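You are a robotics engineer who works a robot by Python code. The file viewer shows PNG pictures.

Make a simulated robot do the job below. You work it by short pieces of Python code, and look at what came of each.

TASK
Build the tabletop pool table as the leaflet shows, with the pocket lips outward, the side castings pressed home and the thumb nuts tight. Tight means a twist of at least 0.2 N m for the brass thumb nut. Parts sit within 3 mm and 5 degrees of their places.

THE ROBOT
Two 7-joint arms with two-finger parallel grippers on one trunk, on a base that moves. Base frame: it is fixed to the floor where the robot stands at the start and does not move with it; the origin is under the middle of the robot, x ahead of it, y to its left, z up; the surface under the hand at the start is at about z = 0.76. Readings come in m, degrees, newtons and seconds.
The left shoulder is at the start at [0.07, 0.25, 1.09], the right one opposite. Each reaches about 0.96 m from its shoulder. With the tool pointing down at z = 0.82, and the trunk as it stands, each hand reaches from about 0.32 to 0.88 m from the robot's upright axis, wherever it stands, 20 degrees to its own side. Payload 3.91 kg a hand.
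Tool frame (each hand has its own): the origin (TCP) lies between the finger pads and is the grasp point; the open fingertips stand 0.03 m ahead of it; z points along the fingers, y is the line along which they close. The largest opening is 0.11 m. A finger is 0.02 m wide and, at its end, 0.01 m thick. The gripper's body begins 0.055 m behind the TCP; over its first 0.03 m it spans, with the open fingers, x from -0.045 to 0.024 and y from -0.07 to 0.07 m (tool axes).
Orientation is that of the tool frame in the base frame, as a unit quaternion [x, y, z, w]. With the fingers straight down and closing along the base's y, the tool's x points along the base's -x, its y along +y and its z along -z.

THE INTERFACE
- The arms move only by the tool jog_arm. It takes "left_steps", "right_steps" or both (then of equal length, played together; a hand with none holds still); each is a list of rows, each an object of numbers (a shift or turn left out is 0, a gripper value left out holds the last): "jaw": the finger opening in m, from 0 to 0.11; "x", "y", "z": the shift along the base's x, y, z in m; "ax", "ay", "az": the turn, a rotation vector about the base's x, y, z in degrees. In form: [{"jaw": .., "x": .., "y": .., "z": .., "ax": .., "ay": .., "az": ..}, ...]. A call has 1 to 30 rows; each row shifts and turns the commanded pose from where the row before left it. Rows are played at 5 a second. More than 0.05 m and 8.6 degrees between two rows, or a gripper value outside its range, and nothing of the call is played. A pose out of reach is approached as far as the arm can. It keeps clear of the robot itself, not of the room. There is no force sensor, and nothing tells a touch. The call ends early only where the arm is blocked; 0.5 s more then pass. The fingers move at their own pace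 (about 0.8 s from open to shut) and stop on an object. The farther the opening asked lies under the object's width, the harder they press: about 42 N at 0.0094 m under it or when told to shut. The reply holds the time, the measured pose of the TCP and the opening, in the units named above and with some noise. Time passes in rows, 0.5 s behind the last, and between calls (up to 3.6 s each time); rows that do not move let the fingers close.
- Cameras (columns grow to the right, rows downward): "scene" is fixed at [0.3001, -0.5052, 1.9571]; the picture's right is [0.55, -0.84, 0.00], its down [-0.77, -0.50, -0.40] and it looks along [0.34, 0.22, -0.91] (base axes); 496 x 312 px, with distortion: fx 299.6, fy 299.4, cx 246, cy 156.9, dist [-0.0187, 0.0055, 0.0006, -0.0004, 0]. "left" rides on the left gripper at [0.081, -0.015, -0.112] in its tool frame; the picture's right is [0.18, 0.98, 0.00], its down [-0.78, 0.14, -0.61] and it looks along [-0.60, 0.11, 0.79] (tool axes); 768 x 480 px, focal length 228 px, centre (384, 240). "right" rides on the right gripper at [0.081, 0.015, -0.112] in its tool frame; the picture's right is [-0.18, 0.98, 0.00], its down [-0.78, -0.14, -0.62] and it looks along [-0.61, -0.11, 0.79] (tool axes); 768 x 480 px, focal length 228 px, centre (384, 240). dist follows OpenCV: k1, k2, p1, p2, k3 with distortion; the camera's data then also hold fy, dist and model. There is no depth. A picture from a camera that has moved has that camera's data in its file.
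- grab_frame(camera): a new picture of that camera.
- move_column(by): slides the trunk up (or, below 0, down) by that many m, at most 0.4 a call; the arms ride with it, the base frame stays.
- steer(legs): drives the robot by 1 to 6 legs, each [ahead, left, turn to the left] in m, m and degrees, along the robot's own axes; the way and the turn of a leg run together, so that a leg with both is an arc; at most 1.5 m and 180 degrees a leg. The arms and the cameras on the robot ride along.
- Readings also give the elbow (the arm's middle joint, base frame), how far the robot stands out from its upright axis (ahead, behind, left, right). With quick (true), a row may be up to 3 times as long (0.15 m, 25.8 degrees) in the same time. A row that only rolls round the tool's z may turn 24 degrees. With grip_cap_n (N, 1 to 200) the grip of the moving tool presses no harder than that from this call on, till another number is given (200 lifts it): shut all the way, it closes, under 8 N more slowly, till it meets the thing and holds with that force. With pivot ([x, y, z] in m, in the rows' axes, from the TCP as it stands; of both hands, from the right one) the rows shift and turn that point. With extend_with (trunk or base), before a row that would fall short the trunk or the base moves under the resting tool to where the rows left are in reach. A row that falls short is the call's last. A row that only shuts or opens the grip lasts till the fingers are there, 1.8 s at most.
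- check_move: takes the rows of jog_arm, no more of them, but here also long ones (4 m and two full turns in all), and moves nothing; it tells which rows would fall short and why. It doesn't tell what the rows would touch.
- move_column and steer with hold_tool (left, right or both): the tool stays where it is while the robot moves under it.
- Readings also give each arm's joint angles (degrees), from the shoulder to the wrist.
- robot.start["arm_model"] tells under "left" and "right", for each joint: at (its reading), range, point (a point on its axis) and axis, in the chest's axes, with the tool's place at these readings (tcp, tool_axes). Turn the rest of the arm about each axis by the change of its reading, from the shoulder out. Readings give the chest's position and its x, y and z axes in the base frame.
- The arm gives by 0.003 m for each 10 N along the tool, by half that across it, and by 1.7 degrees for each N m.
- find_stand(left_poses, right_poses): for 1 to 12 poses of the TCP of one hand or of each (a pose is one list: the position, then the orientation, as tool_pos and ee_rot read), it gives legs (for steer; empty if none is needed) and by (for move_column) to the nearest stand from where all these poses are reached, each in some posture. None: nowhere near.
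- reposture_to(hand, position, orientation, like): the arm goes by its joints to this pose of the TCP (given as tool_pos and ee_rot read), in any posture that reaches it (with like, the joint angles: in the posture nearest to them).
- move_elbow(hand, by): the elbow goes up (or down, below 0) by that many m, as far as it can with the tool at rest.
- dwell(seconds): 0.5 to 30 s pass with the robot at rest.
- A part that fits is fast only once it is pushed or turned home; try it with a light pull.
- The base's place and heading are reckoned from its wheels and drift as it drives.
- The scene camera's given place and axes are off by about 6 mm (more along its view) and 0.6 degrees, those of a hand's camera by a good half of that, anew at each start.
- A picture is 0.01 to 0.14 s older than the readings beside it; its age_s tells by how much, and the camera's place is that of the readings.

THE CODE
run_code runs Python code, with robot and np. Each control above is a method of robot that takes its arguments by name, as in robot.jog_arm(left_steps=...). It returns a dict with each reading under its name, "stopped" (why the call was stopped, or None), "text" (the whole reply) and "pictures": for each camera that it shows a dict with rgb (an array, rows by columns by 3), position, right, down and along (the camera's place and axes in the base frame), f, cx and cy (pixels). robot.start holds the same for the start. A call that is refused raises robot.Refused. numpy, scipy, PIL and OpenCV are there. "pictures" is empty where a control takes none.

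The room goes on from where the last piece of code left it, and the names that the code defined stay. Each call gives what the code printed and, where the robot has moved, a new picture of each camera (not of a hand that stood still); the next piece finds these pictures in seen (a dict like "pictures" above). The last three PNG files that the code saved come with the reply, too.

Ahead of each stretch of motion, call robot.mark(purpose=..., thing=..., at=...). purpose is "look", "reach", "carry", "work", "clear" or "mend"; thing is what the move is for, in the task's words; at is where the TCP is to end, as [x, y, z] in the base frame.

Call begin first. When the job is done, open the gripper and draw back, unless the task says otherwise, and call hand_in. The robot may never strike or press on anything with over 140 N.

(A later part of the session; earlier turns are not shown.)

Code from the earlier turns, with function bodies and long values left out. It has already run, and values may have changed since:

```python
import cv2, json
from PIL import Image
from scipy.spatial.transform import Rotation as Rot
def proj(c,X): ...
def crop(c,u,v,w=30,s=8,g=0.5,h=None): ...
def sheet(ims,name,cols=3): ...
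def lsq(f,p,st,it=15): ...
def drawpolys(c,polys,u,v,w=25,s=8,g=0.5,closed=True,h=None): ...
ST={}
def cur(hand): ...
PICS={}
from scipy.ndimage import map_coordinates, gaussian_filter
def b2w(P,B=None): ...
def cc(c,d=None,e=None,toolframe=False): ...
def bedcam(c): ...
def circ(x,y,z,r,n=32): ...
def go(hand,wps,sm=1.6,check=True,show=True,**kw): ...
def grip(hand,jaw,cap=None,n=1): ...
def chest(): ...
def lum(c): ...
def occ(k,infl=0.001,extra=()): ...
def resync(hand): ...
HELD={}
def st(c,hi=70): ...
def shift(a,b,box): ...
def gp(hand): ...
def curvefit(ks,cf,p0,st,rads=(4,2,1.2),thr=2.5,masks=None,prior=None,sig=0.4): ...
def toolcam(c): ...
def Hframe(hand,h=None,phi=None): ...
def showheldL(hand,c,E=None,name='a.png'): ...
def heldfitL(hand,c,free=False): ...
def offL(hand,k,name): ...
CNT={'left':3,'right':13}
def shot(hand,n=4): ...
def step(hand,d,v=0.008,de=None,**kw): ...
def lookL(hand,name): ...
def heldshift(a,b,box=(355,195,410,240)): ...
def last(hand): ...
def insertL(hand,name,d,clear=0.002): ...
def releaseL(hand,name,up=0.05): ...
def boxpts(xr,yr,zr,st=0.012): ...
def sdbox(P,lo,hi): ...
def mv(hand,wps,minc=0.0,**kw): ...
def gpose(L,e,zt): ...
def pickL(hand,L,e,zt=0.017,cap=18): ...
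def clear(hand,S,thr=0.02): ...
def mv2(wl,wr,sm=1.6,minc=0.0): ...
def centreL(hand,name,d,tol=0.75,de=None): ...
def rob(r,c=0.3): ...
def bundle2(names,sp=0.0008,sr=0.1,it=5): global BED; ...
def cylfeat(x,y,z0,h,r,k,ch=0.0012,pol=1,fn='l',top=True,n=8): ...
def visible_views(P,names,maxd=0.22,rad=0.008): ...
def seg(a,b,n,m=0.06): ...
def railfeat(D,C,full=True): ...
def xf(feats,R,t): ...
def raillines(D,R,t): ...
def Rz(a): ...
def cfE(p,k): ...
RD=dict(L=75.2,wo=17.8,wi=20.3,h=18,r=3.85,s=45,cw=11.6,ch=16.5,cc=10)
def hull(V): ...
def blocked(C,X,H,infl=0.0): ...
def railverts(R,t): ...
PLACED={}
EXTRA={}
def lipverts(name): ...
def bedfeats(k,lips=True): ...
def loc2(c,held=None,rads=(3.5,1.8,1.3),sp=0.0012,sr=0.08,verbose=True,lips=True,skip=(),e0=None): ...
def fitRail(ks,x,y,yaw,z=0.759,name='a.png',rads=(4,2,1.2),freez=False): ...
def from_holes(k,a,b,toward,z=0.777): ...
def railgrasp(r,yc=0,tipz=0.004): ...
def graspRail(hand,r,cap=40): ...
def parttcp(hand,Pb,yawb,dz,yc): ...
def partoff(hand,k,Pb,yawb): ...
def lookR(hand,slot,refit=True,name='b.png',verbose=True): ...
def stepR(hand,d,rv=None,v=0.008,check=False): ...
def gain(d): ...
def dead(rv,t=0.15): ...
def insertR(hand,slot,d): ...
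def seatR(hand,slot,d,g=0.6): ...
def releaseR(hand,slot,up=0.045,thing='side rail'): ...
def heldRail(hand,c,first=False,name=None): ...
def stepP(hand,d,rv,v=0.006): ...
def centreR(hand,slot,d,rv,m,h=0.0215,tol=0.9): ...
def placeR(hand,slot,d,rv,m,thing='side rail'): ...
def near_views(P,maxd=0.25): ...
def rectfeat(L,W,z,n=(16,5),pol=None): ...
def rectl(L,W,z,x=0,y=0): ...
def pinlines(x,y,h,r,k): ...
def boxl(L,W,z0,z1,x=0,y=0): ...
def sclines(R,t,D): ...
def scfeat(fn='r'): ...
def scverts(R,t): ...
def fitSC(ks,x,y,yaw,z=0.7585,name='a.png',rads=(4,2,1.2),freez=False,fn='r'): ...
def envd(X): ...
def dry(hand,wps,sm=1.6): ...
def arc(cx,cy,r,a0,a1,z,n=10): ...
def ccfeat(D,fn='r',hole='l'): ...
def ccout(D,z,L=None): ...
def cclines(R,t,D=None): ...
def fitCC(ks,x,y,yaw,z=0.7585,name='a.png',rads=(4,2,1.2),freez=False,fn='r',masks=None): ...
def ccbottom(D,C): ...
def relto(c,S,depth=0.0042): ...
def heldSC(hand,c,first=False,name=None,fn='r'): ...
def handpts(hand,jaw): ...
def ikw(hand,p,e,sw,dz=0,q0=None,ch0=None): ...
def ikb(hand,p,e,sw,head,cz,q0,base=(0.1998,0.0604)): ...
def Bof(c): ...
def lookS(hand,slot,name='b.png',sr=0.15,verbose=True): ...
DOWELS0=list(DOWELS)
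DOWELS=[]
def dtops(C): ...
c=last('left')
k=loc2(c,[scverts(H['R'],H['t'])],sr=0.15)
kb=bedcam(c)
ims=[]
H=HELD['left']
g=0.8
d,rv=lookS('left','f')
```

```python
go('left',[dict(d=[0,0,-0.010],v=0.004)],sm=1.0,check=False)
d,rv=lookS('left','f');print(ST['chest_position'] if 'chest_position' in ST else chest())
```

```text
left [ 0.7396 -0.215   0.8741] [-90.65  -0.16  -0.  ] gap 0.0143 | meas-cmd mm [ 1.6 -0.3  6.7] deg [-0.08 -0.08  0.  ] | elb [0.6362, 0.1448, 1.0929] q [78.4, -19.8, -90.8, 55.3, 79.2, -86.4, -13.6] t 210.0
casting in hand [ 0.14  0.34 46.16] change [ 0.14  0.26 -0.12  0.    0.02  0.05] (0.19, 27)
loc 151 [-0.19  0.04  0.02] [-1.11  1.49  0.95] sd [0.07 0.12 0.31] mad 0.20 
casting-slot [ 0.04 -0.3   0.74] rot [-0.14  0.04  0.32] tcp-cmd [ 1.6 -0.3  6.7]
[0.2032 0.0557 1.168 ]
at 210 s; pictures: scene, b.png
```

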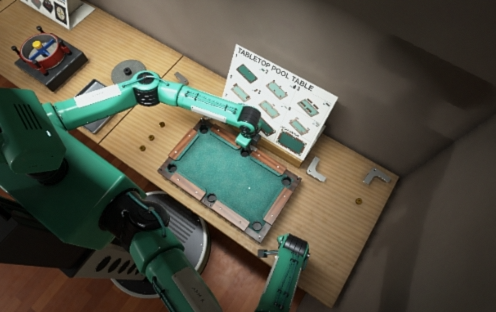

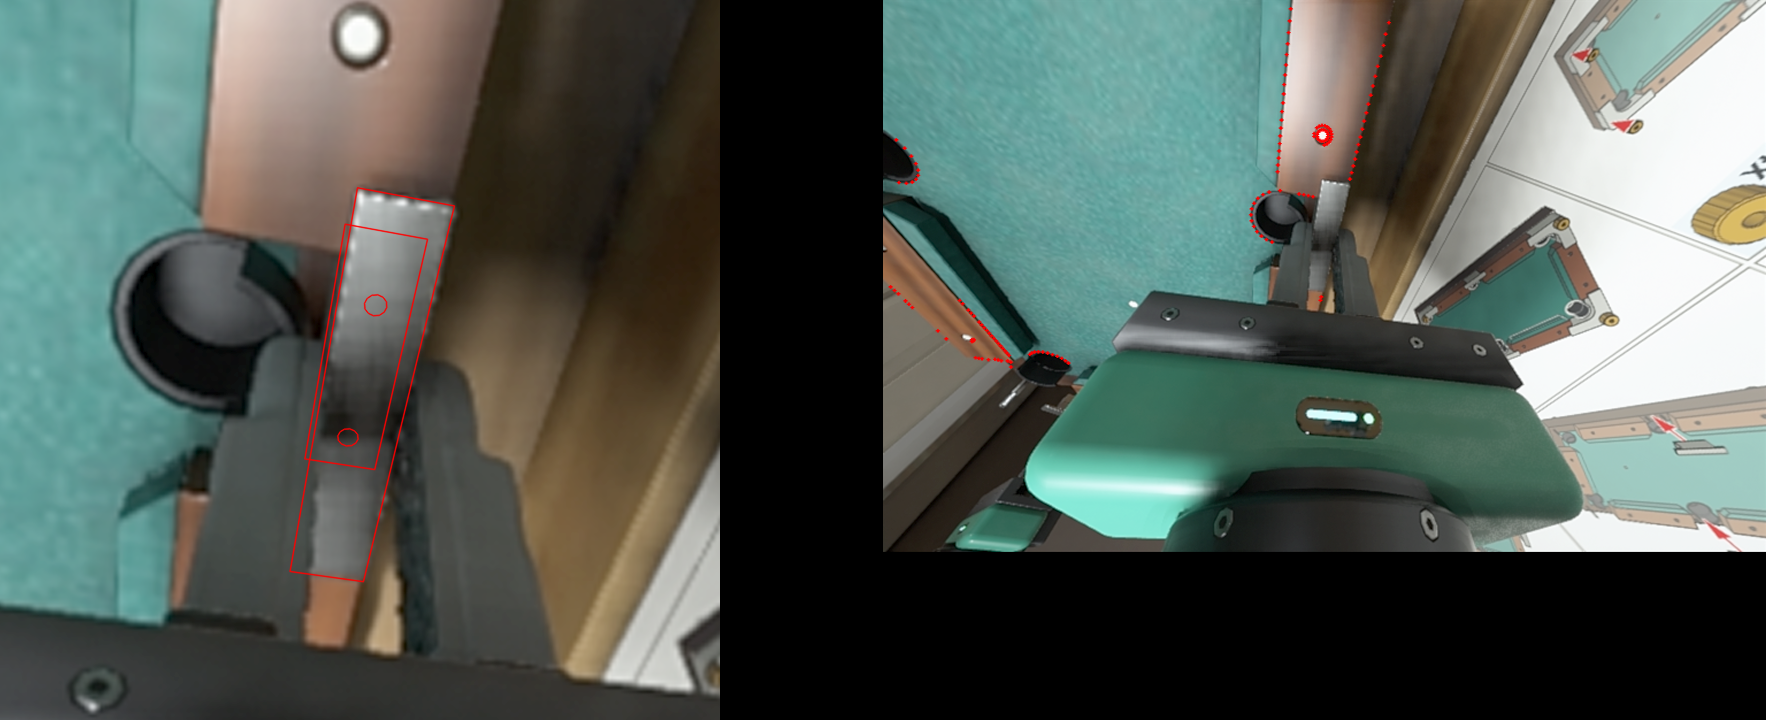

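```python
cA=last('left')
go('left',[dict(d=[0,0,-0.0045],v=0.003)],sm=1.0,check=False)
d,rv=lookS('left','f');cB=last('left')
def flow(a,b,box):
    x0,y0,x1,y1=box;A=lum(a)[y0:y1,x0:x1].astype(np.float32);B=lum(b)[y0:y1,x0:x1].astype(np.float32);W=np.eye(2,3,dtype=np.float32)
    try: c_,W=cv2.findTransformECC(A,B,W,cv2.MOTION_TRANSLATION,(3,100,1e-6),None,3)
    except Exception as e: return None
    return W[:,2].round(2).tolist(),round(c_,3)
BOX={'dowel':(368,100,400,135),'liner':(312,158,352,210),'casting':(376,150,412,175),'leaflet':(570,170,650,290),'nearrail':(20,180,120,320),'cloth':(120,20,300,220)}
for n,b in BOX.items(): print(n,flow(cA,cB,b),' earlier step',flow(PICS['L%d'%(CNT['left']-2)],cA,b))
```

```text
left [ 0.7397 -0.215   0.8738] [-90.65  -0.08  -0.08] gap 0.0143 | meas-cmd mm [ 1.7 -0.3 10.9] deg [-0.16  0.    0.  ] | elb [0.6366, 0.1392, 1.094] q [78.3, -20.0, -90.7, 54.8, 79.2, -86.4, -13.9] t 210.7
casting in hand [ 0.12  0.25 46.19] change [ 0.12  0.17 -0.09  0.    0.02  0.04] (0.16, 28)
loc 147 [-0.14  0.07  0.04] [-1.1   1.45  0.94] sd [0.07 0.12 0.31] mad 0.18 
casting-slot [ 0.06 -0.36  0.43] rot [-0.16  0.16  0.33] tcp-cmd [ 1.7 -0.3 10.9]
dowel ([-0.05000000074505806, -0.029999999329447746], 0.998)  earlier step ([-0.18000000715255737, 0.33000001311302185], 0.976)
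liner ([-0.11999999731779099, 0.10000000149011612], 0.997)  earlier step ([-0.4399999976158142, 0.6899999976158142], 0.977)
casting ([-0.029999999329447746, -0.0], 1.0)  earlier step ([0.009999999776482582, 0.019999999552965164], 0.999)
leaflet ([0.6499999761581421, 0.5299999713897705], 0.999)  earlier step ([2.119999885559082, 1.6399999856948853], 0.997)
nearrail ([0.23000000417232513, -0.25], 0.996)  earlier step ([-2.059999942779541, 1.1100000143051147], 0.998)
cloth ([-0.10999999940395355, -0.07999999821186066], 0.988)  earlier step ([-1.399999976158142, 0.3100000023841858], 0.841)
at 211 s; pictures: scene, b.png
```

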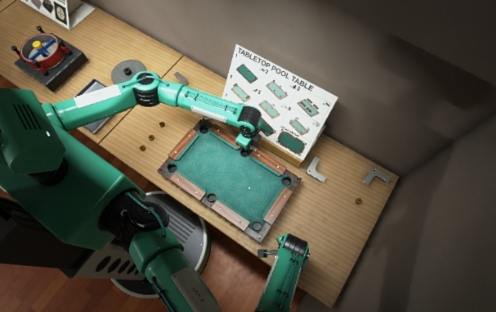

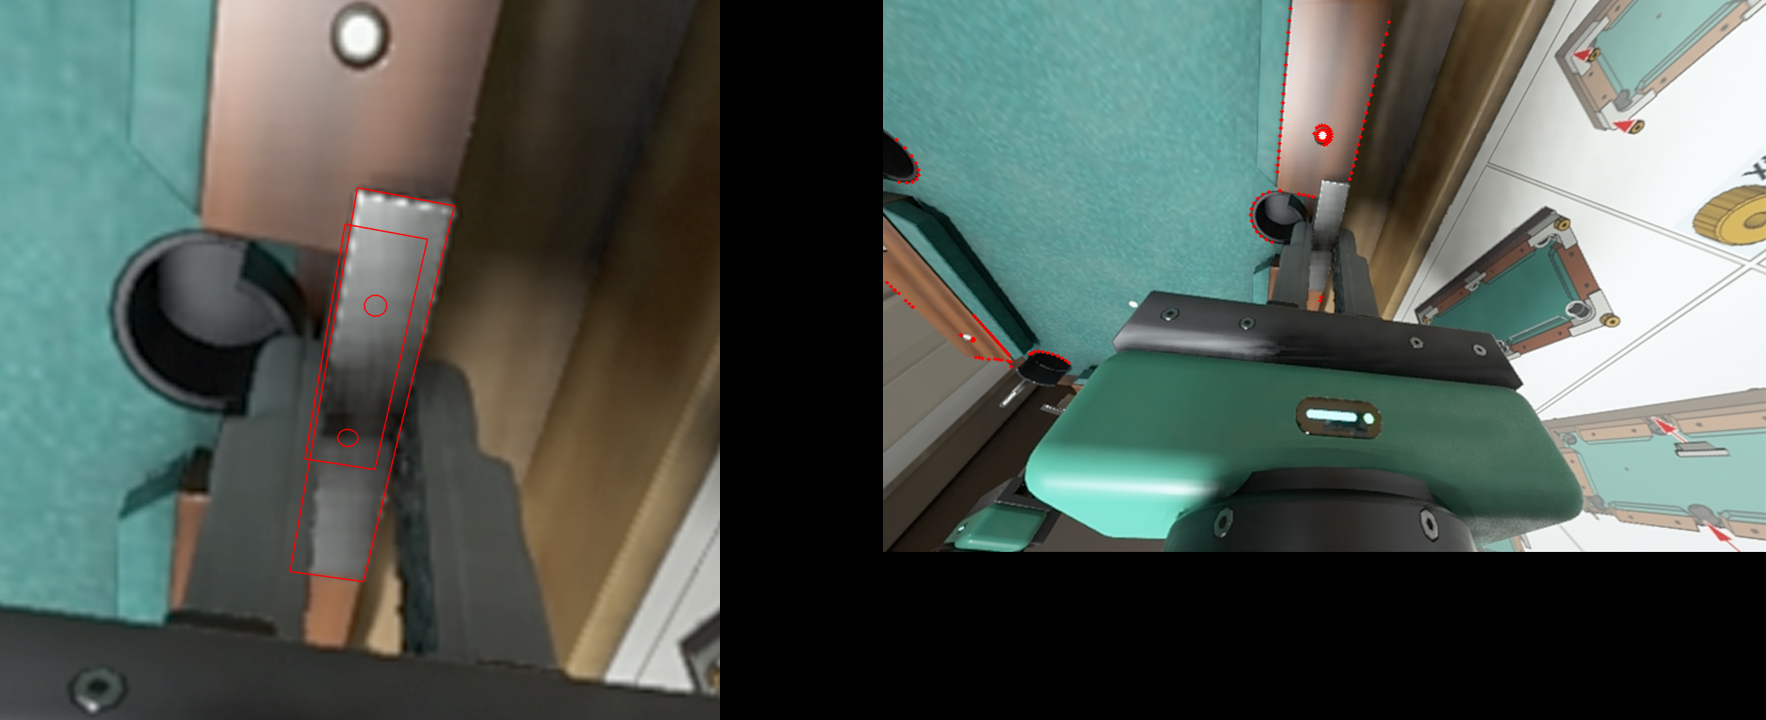

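```python
go('left',[dict(d=[0,0,0.0153],v=0.006)],sm=1.0,check=False)
d,rv=lookS('left','f');cC=last('left')
for n,b in BOX.items(): print(n,flow(cB,cC,b))
```

```text
left [ 0.7378 -0.2151  0.8782] [-90.65  -0.24   0.08] gap 0.0143 | meas-cmd mm [-0.2 -0.4  0. ] deg [ 0.   -0.16  0.  ] | elb [0.6355, 0.1444, 1.0953] q [78.7, -19.5, -90.4, 56.2, 78.9, -86.8, -13.1] t 211.8
casting in hand [ 0.01  0.24 46.28] change [ 0.01  0.16  0.    0.    0.05 -0.03] (0.13, 28)
loc 166 [ 0.06  0.18 -0.07] [ 0.46  1.46 -0.03] sd [0.08 0.12 0.33] mad 0.16 
casting-slot [-0.25 -0.16  3.86] rot [0.19 0.1  0.22] tcp-cmd [-0.2 -0.4  0. ]
dowel ([0.2800000011920929, -1.0], 0.984)
liner ([0.800000011920929, -1.559999942779541], 0.995)
casting ([0.07999999821186066, -0.03999999910593033], 0.996)
leaflet ([-5.429999828338623, -4.989999771118164], 0.983)
nearrail ([3.0999999046325684, -1.4500000476837158], 0.991)
cloth ([2.869999885559082, -0.6000000238418579], 0.967)
at 212 s; pictures: scene, left, b.png
```

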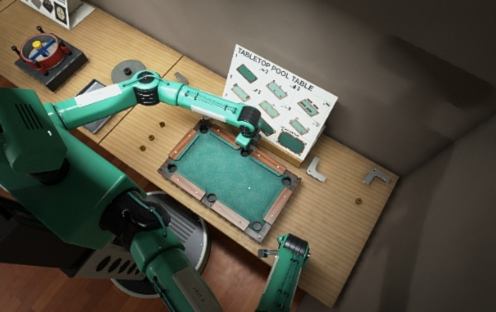

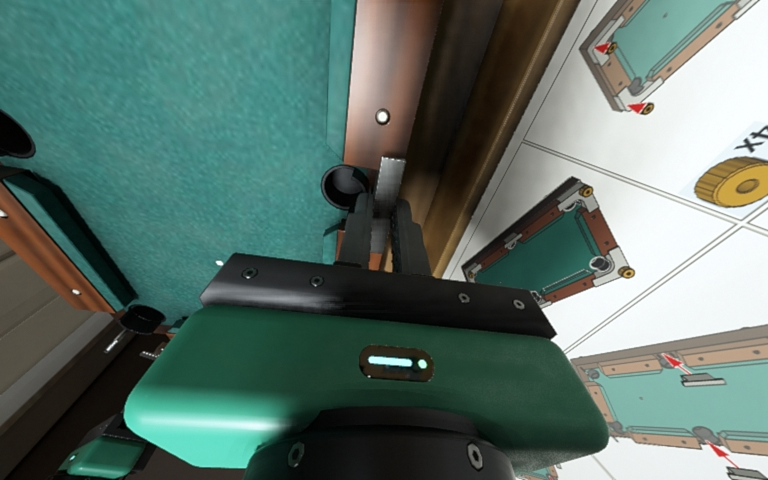

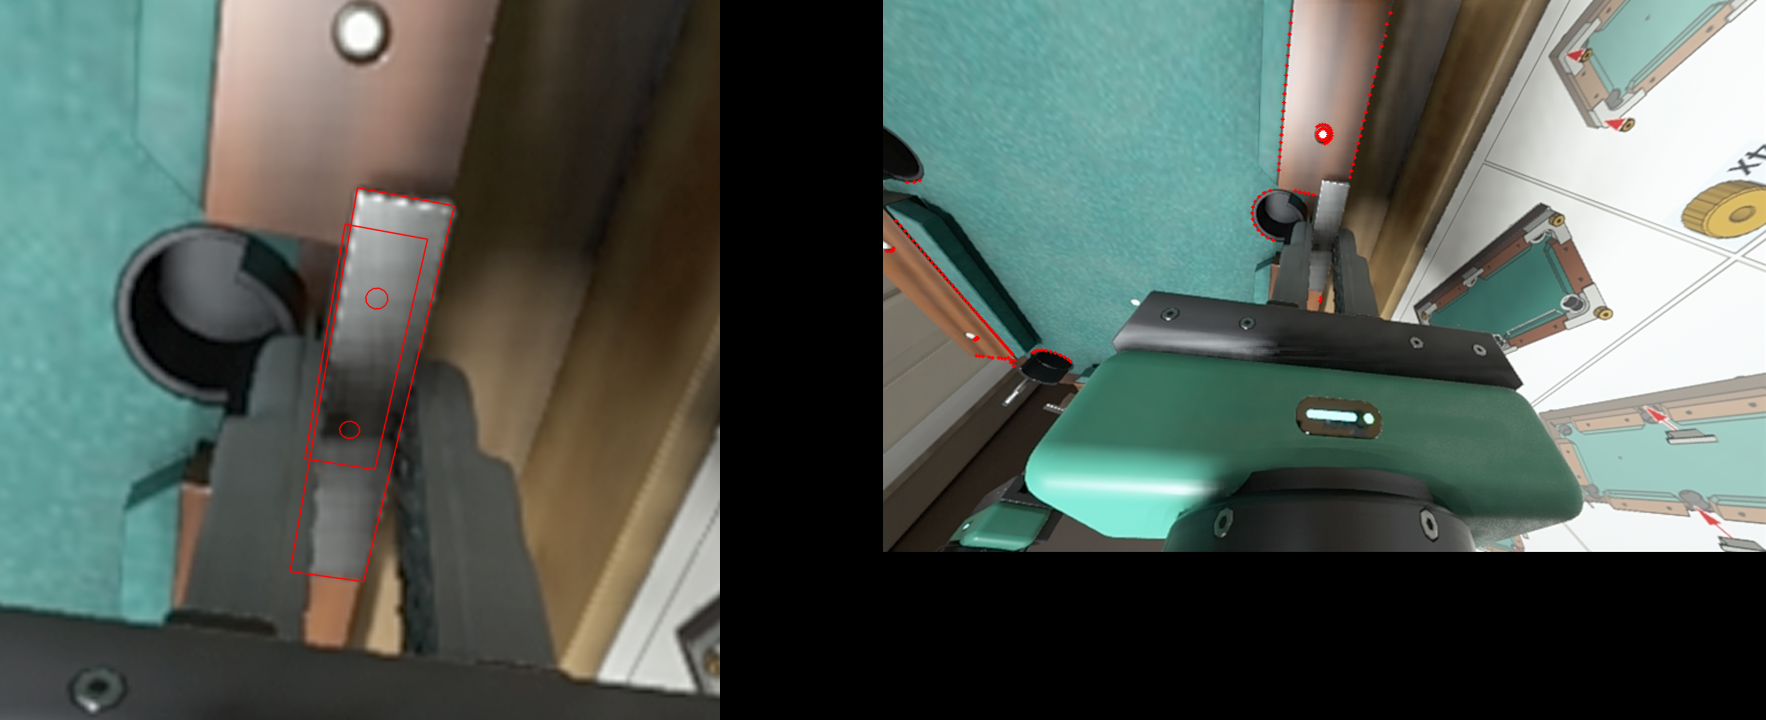

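```python
robot.mark(purpose='mend',thing='side casting',at=[0.7383,-0.2145,0.887])
go('left',[dict(d=[0,0,0.0085],v=0.006)],sm=1.0,check=False)
d,rv=lookS('left','f')
for n in('L31','L32','L33','L34'): print(n,PICS[n]['tool'][0].round(4),(PICS[n]['e'][3:]*1e3).round(1))
```

```text
left [ 0.7365 -0.2144  0.8872] [-90.65  -0.16  -0.  ] gap 0.0143 | meas-cmd mm [-1.5  0.3  0.5] deg [-0.08 -0.08  0.  ] | elb [0.6341, 0.1465, 1.0984] q [79.3, -19.6, -89.8, 56.4, 79.4, -87.7, -13.0] t 212.6
casting in hand [-0.13  0.24 46.34] change [-0.13  0.16  0.06  0.    0.1   0.07] (0.18, 27)
loc 184 [ 0.06  0.17 -0.05] [1.42 0.71 0.68] sd [0.09 0.13 0.34] mad 0.22 
casting-slot [-0.64 -0.28 13.57] rot [0.11 0.17 0.24] tcp-cmd [-1.5  0.3  0.5]
L31 [ 0.7227 -0.108   0.8807] [0.3 1.2 1.4]
L32 [ 0.7227 -0.108   0.8807] [0.2 1.2 1.3]
L33 [ 0.7227 -0.1094  0.8746] [0.9 1.8 1.6]
L34 [ 0.7229 -0.109   0.864 ] [0.6 1.3 0.8]
at 213 s; pictures: scene, left, b.png
```

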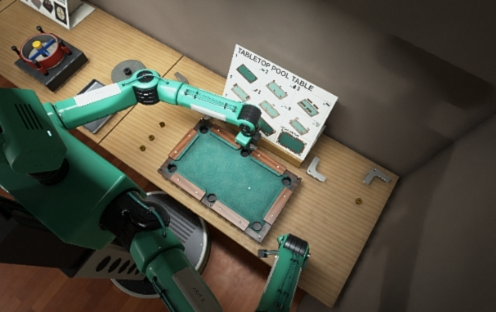

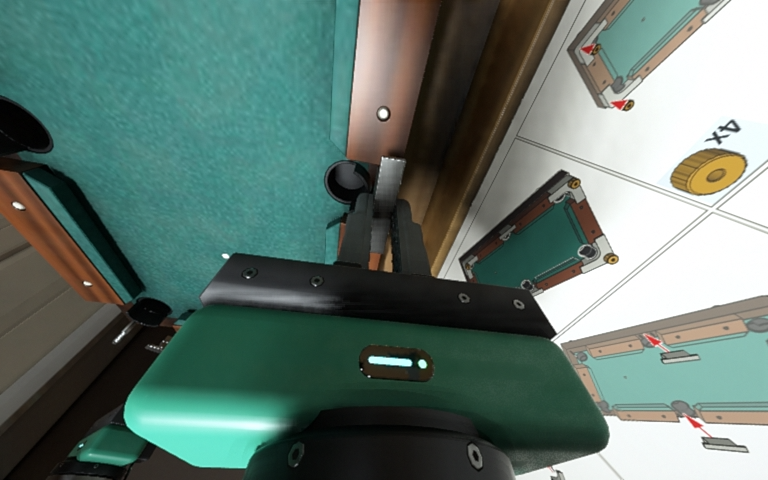

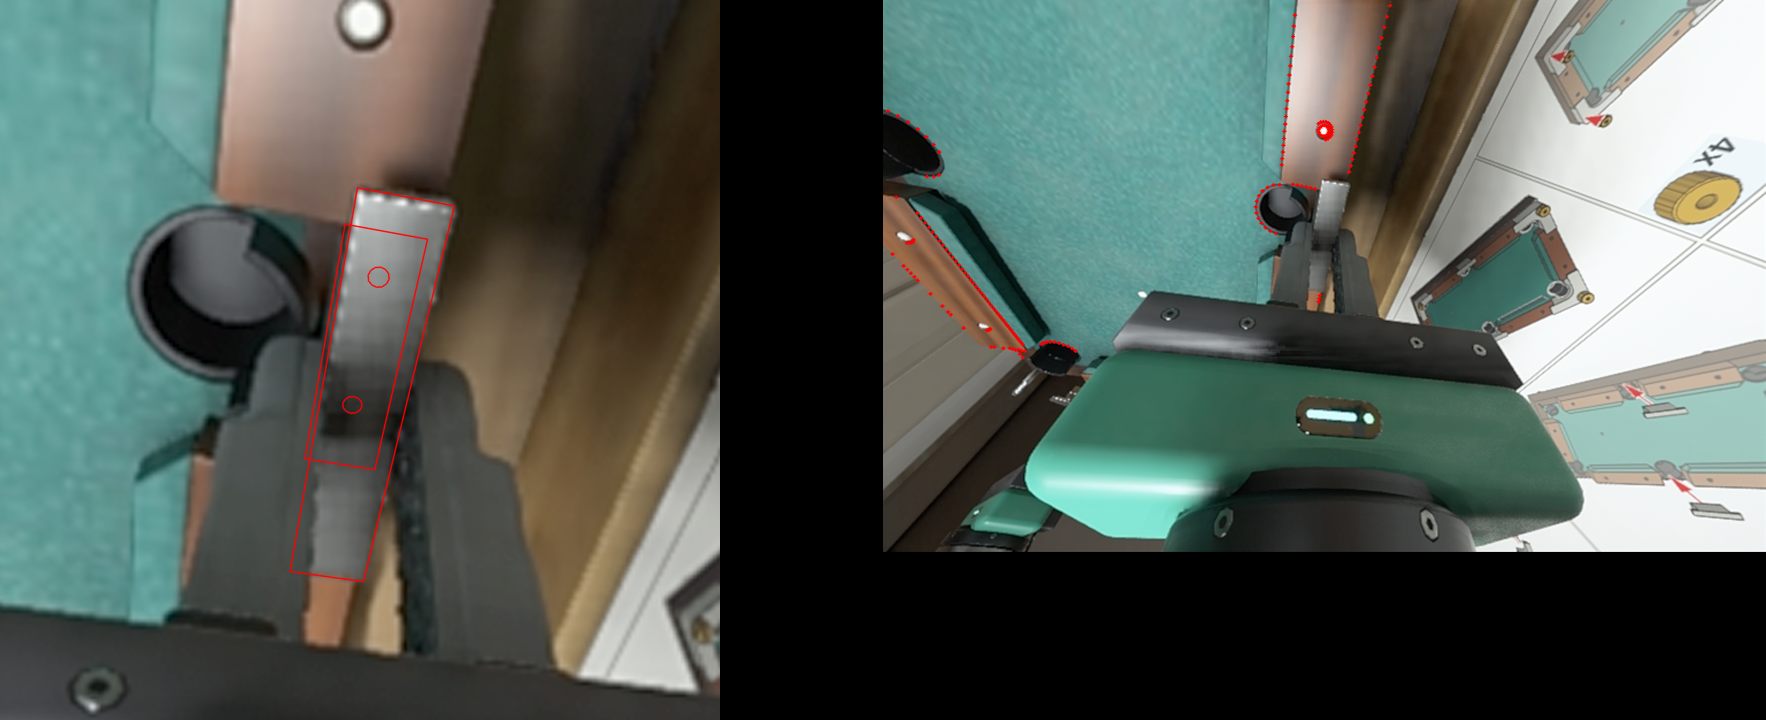

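```python
robot.mark(purpose='mend',thing='side casting',at=[0.7383,-0.2145,0.876])
go('left',[dict(d=[0.0003,0.0001,-0.003],v=0.005),dict(d=[0,0,-0.0075],v=0.005)],sm=1.0,check=False)
d,rv=lookS('left','f',name=None);cA=last('left')
assert d[2]<0.0035
grip('left',0.019)
cB=shot('left',8);k=loc2(cB,[scverts(H['R'],H['t'])],sr=0.15)
for n,b in BOX.items(): print(n,flow(cA,cB,b))
for fn in('r','l'): q=fitSC([bedcam(cB)],0.1425,0,-90,z=0.0,freez=True,rads=(2,1.3),fn=fn,name='a.png' if fn=='r' else None)
sheet([crop(cc(c),385,205,60,6,0.7) for c in(cA,cB)],'b.png',2)
```

```text
left [ 0.738  -0.215   0.8772] [-90.65  -0.16  -0.  ] gap 0.0143 | meas-cmd mm [-0.3 -0.4  1. ] deg [-0.08 -0.08  0.  ] | elb [0.6349, 0.1417, 1.0914] q [78.4, -19.6, -90.2, 55.9, 78.7, -86.9, -13.4] t 213.7
casting in hand [ 0.08  0.24 46.23] change [ 0.08  0.16 -0.05  0.    0.04  0.09] (0.12, 27)
loc 166 [ 0.09  0.23 -0.04] [ 0.44  1.5  -0.27] sd [0.07 0.12 0.32] mad 0.15 
casting-slot [-0.16 -0.07  2.62] rot [0.14 0.23 0.25] tcp-cmd [-0.3 -0.4  1. ]
left [ 0.7385 -0.215   0.877 ] [-90.65  -0.24  -0.08] gap 0.019 | meas-cmd mm [ 0.2 -0.4  0.8] deg [0. 0. 0.] | elb [0.6349, 0.1417, 1.0914] q [78.3, -19.7, -90.2, 55.6, 78.8, -86.9, -13.6] t 214.3
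loc 162 [ 0.02  0.23 -0.02] [ 0.51  1.52 -0.19] sd [0.07 0.12 0.32] mad 0.13 
dowel ([-0.8600000143051147, -0.03999999910593033], 0.994)
liner ([-0.7300000190734863, -0.05000000074505806], 0.998)
casting ([-0.4099999964237213, -1.1699999570846558], 0.97)
leaflet ([-0.5099999904632568, 0.4099999964237213], 0.994)
nearrail ([-0.5099999904632568, -0.36000001430511475], 0.997)
cloth ([-0.7599999904632568, -0.20000000298023224], 0.956)
side casting [142.5    0.2  -89.86   0.49] (0.1, 43)
side casting [142.63  -1.36 -89.83  -2.48] (0.35, 56)
at 214 s; pictures: scene, left, a.png, b.png
```

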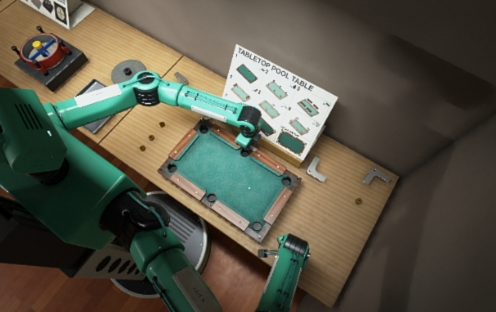

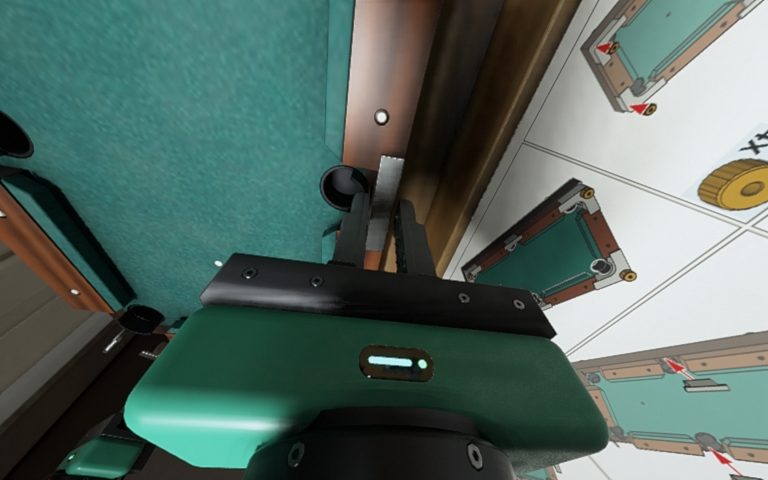

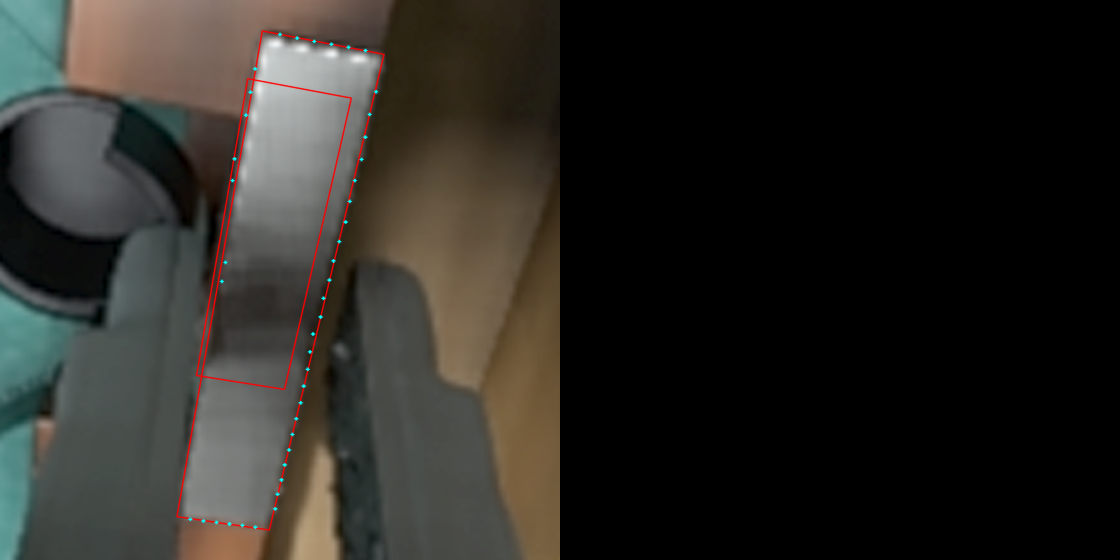

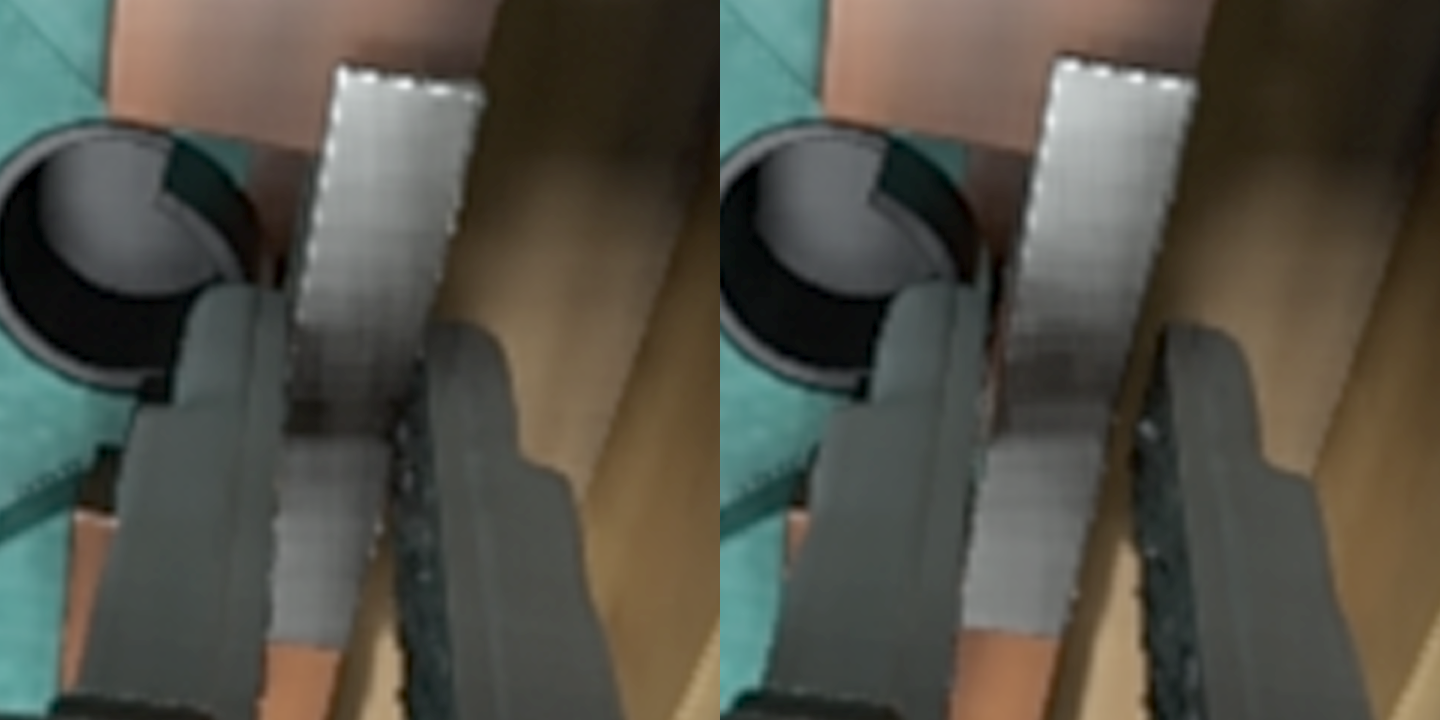

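```python
robot.mark(purpose='work',thing='side casting',at=[0.7383,-0.2145,0.876])
resync('left');go('left',[dict(d=[-0.0003,0,-0.0004],v=0.004)],sm=0.5,check=False)
grip('left',0.0,cap=200)
c=shot('left',8);k=loc2(c,[scverts(H['R'],H['t'])],sr=0.15);p,R=k['tp'];t=R.inv().apply(b2w([0.1425,0.0002,0.0005])-p);print('in hand by bed',t*1e3)
t[1]=0.0001;H['t']=t;heldSC('left',c,True);cA=c
go('left',[dict(d=[0,0,-0.0125],v=0.004)],sm=1.0,check=False)
d,rv=lookS('left','f');cB=last('left')
for n,b in BOX.items(): print(n,flow(cA,cB,b))
```

```text
left [ 0.7375 -0.2151  0.8769] [-90.65  -0.24  -0.08] gap 0.019 | meas-cmd mm [-0.7 -0.1  0.3] deg [0. 0. 0.] | elb [0.6349, 0.1417, 1.0914] q [78.3, -19.7, -90.2, 55.8, 78.7, -86.9, -13.4] t 214.8
left [ 0.738  -0.2154  0.8767] [-90.81  -0.24  -0.08] gap 0.0142 | meas-cmd mm [-0.2 -0.4  0.1] deg [ 0.    0.   -0.16] | elb [0.6362, 0.1445, 1.0928] q [78.3, -19.8, -90.2, 55.5, 78.8, -87.0, -13.5] t 215.4
loc 162 [0.1  0.25 0.11] [ 0.47  1.46 -0.15] sd [0.07 0.13 0.32] mad 0.16 
in hand by bed [ 0.62424472  0.3079636  48.02385051]
casting in hand [ 0.4   0.17 47.95] change [-0.22  0.07 -0.08  0.    0.03  0.03] (0.19, 29)
left [ 0.7379 -0.2157  0.875 ] [-90.81  -0.08  -0.08] gap 0.0141 | meas-cmd mm [-0.3 -0.7 10.9] deg [-0.16  0.   -0.16] | elb [0.6321, 0.1405, 1.097] q [78.6, -20.0, -91.2, 54.9, 79.7, -86.1, -14.0] t 216.8
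casting in hand [ 0.51  0.12 47.88] change [ 0.1  -0.06 -0.06 -0.    0.01  0.04] (0.14, 27)
loc 160 [0.13 0.22 0.03] [0.39 1.98 0.26] sd [0.07 0.13 0.32] mad 0.18 
casting-slot [-0.28  0.09 -0.71] rot [0.13 0.31 0.12] tcp-cmd [-0.3 -0.7 10.9]
dowel ([0.18000000715255737, 0.6600000262260437], 0.993)
liner ([-0.03999999910593033, 0.8100000023841858], 0.998)
casting ([-0.10999999940395355, -0.019999999552965164], 0.996)
leaflet ([2.2799999713897705, 1.3700000047683716], 0.99)
nearrail ([-0.6600000262260437, 1.559999942779541], 0.996)
cloth ([-0.9700000286102295, 0.8799999952316284], 0.991)
at 217 s; pictures: scene, left, b.png
```

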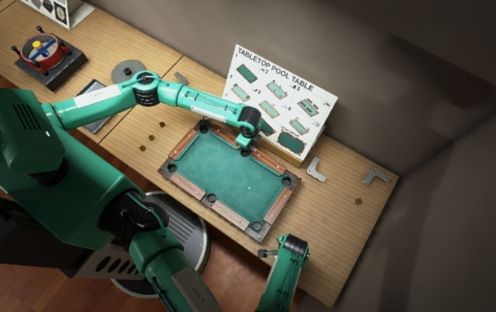

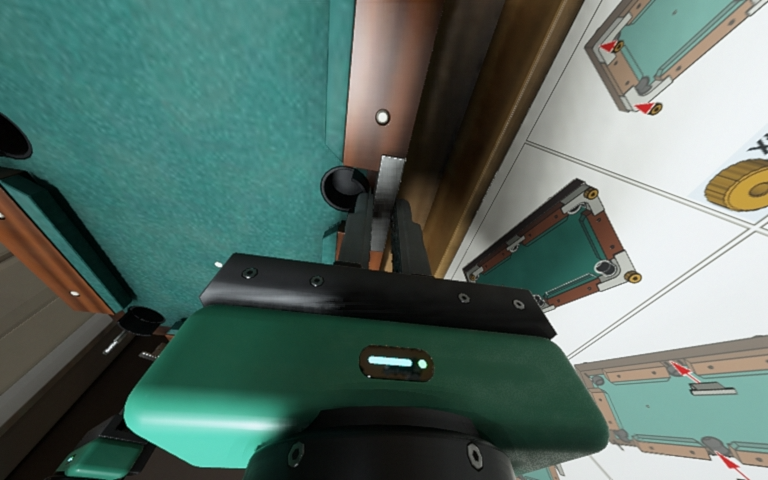

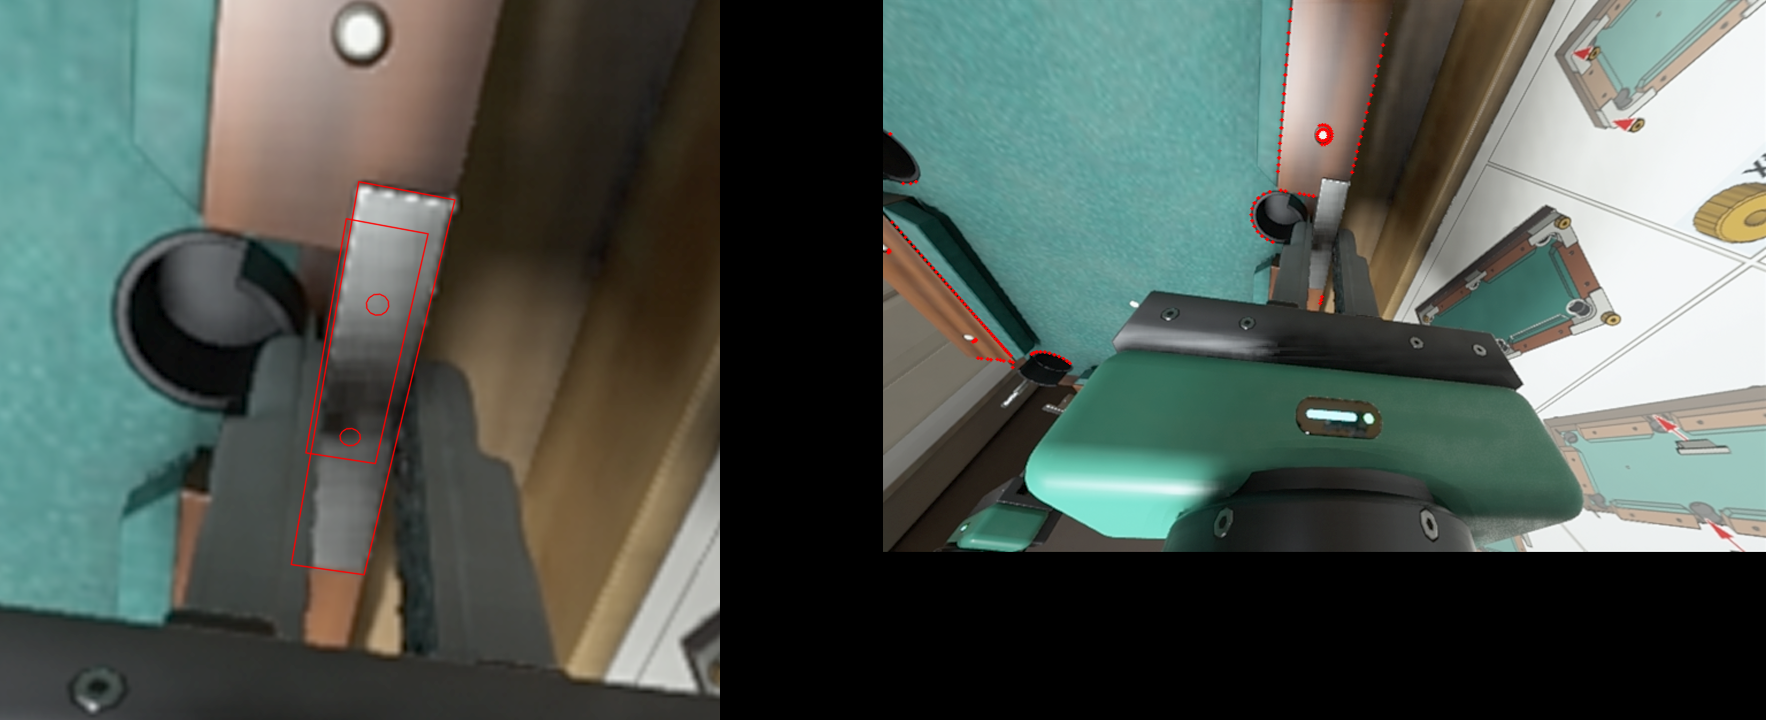

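```python
go('left',[dict(d=[0,0,0.0133],v=0.006)],sm=1.0,check=False)
d,rv=lookS('left','f');cC=last('left')
for n,b in BOX.items(): print(n,flow(cB,cC,b),flow(cA,cC,b))
```

```text
left [ 0.7383 -0.2148  0.8764] [-90.65  -0.24  -0.08] gap 0.0141 | meas-cmd mm [ 0.1  0.2 -1. ] deg [0. 0. 0.] | elb [0.6368, 0.141, 1.0957] q [78.8, -19.8, -90.9, 55.5, 79.6, -86.6, -13.5] t 217.8
casting in hand [ 0.39  0.14 47.91] change [-0.01 -0.03 -0.03 -0.    0.03 -0.06] (0.12, 28)
loc 173 [-0.11  0.11 -0.07] [0.  0.9 0.9] sd [0.07 0.12 0.32] mad 0.28 
casting-slot [-0.18 -0.15  1.33] rot [0.05 0.2  0.19] tcp-cmd [ 0.1  0.2 -1. ]
dowel ([0.019999999552965164, -1.090000033378601], 0.996) ([0.1899999976158142, -0.4000000059604645], 0.954)
liner ([0.4300000071525574, -1.2999999523162842], 0.987) ([0.38999998569488525, -0.4300000071525574], 0.982)
casting ([0.009999999776482582, -0.05000000074505806], 0.997) ([-0.05999999865889549, -0.05000000074505806], 0.997)
leaflet ([-3.3399999141693115, -2.740000009536743], 0.994) ([-1.059999942779541, -1.3600000143051147], 0.994)
nearrail ([1.8899999856948853, -2.119999885559082], 0.992) ([1.149999976158142, -0.6000000238418579], 0.998)
cloth ([1.8899999856948853, -1.2200000286102295], 0.936) ([0.8999999761581421, -0.3400000035762787], 0.915)
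at 218 s; pictures: scene, b.png
```

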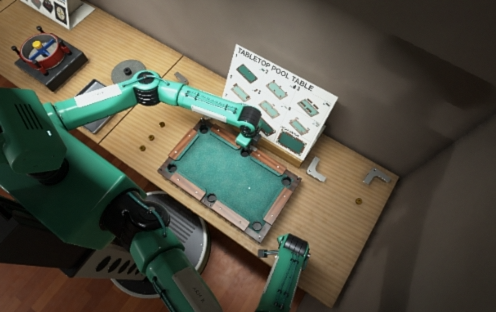

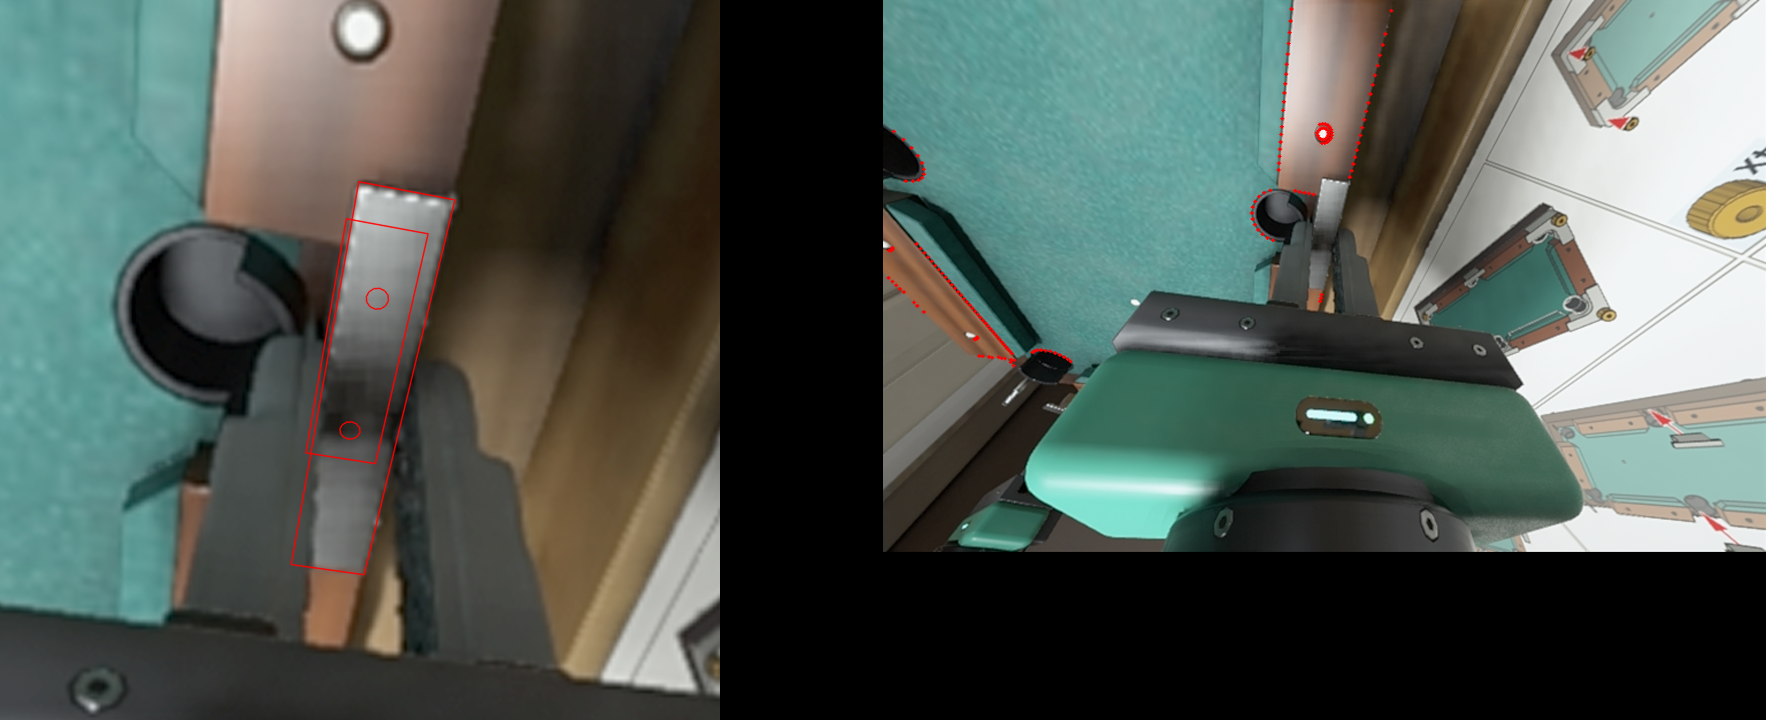

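```python
nL=CNT['left'];print(nL,[(n,round(PICS[n]['tool'][0][2],4),PICS[n]['gap']) for n in['L%d'%i for i in range(nL-12,nL+1)]])
from scipy.optimize import least_squares
def densepose(a,b,planes,prior=None):
    """relative motion (tool frame rot, trans) of a rigid body seen in a and b; planes: list of (pts in tool frame of a)"""
    ka=toolcam(a);A=gaussian_filter(lum(a),0.8);B=gaussian_filter(lum(b),0.8);A=A-gaussian_filter(A,4);B=B-gaussian_filter(B,4)
    X=np.concatenate(planes);ua=proj(ka,X);Ia=map_coordinates(A,[ua[:,1],ua[:,0]],order=3);c0=np.array([0,0,0.047])
    def f(p):
        Y=Rot.from_rotvec(np.radians(p[3:6])).apply(X-c0)+c0+p[:3]/1e3;u=proj(ka,Y);r=map_coordinates(B,[u[:,1],u[:,0]],order=1)*p[6]-Ia
        r=np.sign(r)*np.sqrt(2*4*(np.sqrt(1+r*r/4)-1));return r if prior is None else np.r_[r,prior(p)]
    p,e=lsq(f,[0,0,0,0,0,0,1],[.05,.05,.05,.02,.02,.02,.01],40);return p,e/len(X)
def gridpts(x0,x1,y0,y1,z,s=0.001):
    X,Y=np.meshgrid(np.arange(x0,x1,s),np.arange(y0,y1,s));return np.stack([X.ravel(),Y.ravel(),np.full(X.size,z)],1)
def bedplanes(a):
    k=cc(a);p,R=k['tp'];P=np.concatenate([gridpts(-0.085,0.092,-0.12,0.09,0,0.0012),gridpts(0.112,0.133,0.024,0.1,0.018,0.0006),gridpts(0.092,0.112,-0.012,0.018,0,0.0006),gridpts(-0.149,-0.112,-0.17,-0.03,0.018,0.001)])
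    W=b2w(P,Bof(a));uv=proj(k,W);ok=(uv[:,0]>6)&(uv[:,1]>6)&(uv[:,0]<760)&(uv[:,1]<470);W=W[ok];uv=uv[ok];M=occ(k,0.004);ok=M[uv[:,1].astype(int),uv[:,0].astype(int)]==0
    return [R.inv().apply(W[ok]-p)]
ref=PICS['L%d'%(nL-2)]
BP=bedplanes(ref)
for i in range(nL-11,nL+1):
    b=PICS['L%d'%i]
    if abs(b['tool'][0][2]-ref['tool'][0][2])>0.004: continue
    p,e=densepose(ref,b,BP);print(i,'bed in tool',p[:6].round(2),round(e,2),'near',flow(ref,b,(376,150,412,170)),'far',flow(ref,b,(372,244,384,260)))
k=toolcam(ref)
for x in(0.038,-0.038): print(proj(k,[x,0,0.027]),proj(k,[x+0.001,0,0.027])-proj(k,[x,0,0.027]),proj(k,[x,0,0.028])-proj(k,[x,0,0.027]))
```

```text
65 [('L53', np.float64(0.9281), 0.0143), ('L54', np.float64(0.8979), 0.0143), ('L55', np.float64(0.8854), 0.0143), ('L56', np.float64(0.8767), 0.0143), ('L57', np.float64(0.8741), 0.0143), ('L58', np.float64(0.8738), 0.0143), ('L59', np.float64(0.8782), 0.0143), ('L60', np.float64(0.8872), 0.0143), ('L61', np.float64(0.8772), 0.0143), ('L62', np.float64(0.877), 0.019), ('L63', np.float64(0.8767), 0.0142), ('L64', np.float64(0.875), 0.0141), ('L65', np.float64(0.8764), 0.0141)]
56 bed in tool [-0.26  0.01  0.04  0.13  0.19 -0.02] 0.63 near ([-0.3499999940395355, 1.1200000047683716], 0.977) far ([0.5299999713897705, 0.47999998927116394], 0.941)
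57 bed in tool [-0.24 -0.08 -1.27  0.14  0.14  0.02] 0.78 near ([-0.3700000047683716, 1.149999976158142], 0.974) far ([0.5, 0.6899999976158142], 0.957)
58 bed in tool [-0.18 -0.1  -1.64  0.01  0.15  0.03] 0.71 near ([-0.4000000059604645, 1.1399999856948853], 0.973) far ([0.6600000262260437, 0.6800000071525574], 0.949)
59 bed in tool [-0.27  0.05  1.67  0.27  0.08 -0.04] 0.57 near ([-0.33000001311302185, 1.1100000143051147], 0.975) far ([0.5699999928474426, 0.05000000074505806], 0.919)
61 bed in tool [-0.28 -0.01  0.33  0.11  0.1  -0.01] 0.33 near ([-0.4000000059604645, 1.1299999952316284], 0.976) far ([0.8199999928474426, 0.8399999737739563], 0.82)
62 bed in tool [-0.33 -0.52  0.2   0.02  0.09  0.02] 0.4 near ([-0.6299999952316284, 0.05000000074505806], 0.996) far ([-0.17000000178813934, -0.8999999761581421], 0.96)
63 bed in tool [-0.   -0.    0.02  0.01  0.    0.  ] 0.11 near ([0.0, 0.0], 1.0) far ([0.0, 0.0], 1.0)
64 bed in tool [ 0.    0.2  -1.23  0.06  0.12 -0.11] 0.47 near ([-0.07999999821186066, -0.009999999776482582], 0.996) far ([0.5099999904632568, 0.5099999904632568], 0.976)
65 bed in tool [ 0.08  0.11  0.73 -0.02 -0.05 -0.03] 0.54 near ([-0.05000000074505806, -0.03999999910593033], 0.997) far ([0.6299999952316284, 2.2799999713897705], 0.823)
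[392.85287447 156.69575686] [ 0.3350994  -1.66129404] [-0.05487164 -0.53566047]
[373.83104295 250.998687  ] [ 0.18838257 -0.93392839] [ 0.04051672 -0.80765774]
at 218 s; pictures: none, as the robot has not moved
```

```python
k=toolcam(ref)
def endpos(c,x,ys,F):
    o=[]
    for y in ys:
        s=np.arange(-0.007,0.007,0.0001);P=np.stack([x+s,0*s+y,0*s+0.027],1);uv=proj(k,P);o.append(map_coordinates(F,[uv[:,1],uv[:,0]],order=3))
    return s,np.mean(o,0)
import PIL.ImageDraw as ID
im=Image.new('RGB',(1400,900),'white');dr=ID.Draw(im);cols={56:'gray',58:'black',59:'brown',61:'red',62:'green',63:'blue',64:'magenta',65:'orange'}
for i,col in cols.items():
    c=PICS['L%d'%i];out=[]
    for j,(x,ys) in enumerate(((0.038,np.linspace(-0.005,0.005,21)),(-0.038,np.linspace(0.0,0.004,9)))):
        for m,F in enumerate((lum(c),c['rgb'][...,0].astype(float)-c['rgb'][...,2])):
            s,pr=endpos(c,x,ys,F);dr.line([(j*700+350+a*1e3*48,m*450+440-(b+20*m)*(1.7+2*m)) for a,b in zip(s,pr)],fill=col)
            g=abs(gaussian_filter(pr,3,order=1));g[:20]=0;g[-20:]=0;w=np.maximum(g-0.5*g.max(),0);out.append(round(float((w*s).sum()/w.sum()*1e3),2))
    print(i,out)
im.save('a.png')
sheet([crop(cc(PICS['L%d'%i]),378,248,16,11,0.7) for i in cols],'b.png',4)
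```

```text
56 [-0.87, -0.37, -1.97, -1.52]
58 [-0.87, -0.36, -1.99, -1.54]
59 [-0.86, -0.47, -1.85, -1.5]
61 [-0.86, -0.38, -1.91, -1.5]
62 [-0.07, 0.49, 0.33, 0.44]
63 [-0.04, 0.5, 0.38, 0.3]
64 [-0.04, 0.54, 0.43, 0.29]
65 [-0.03, 0.44, 0.3, 0.28]
at 218 s; pictures: a.png, b.png
```

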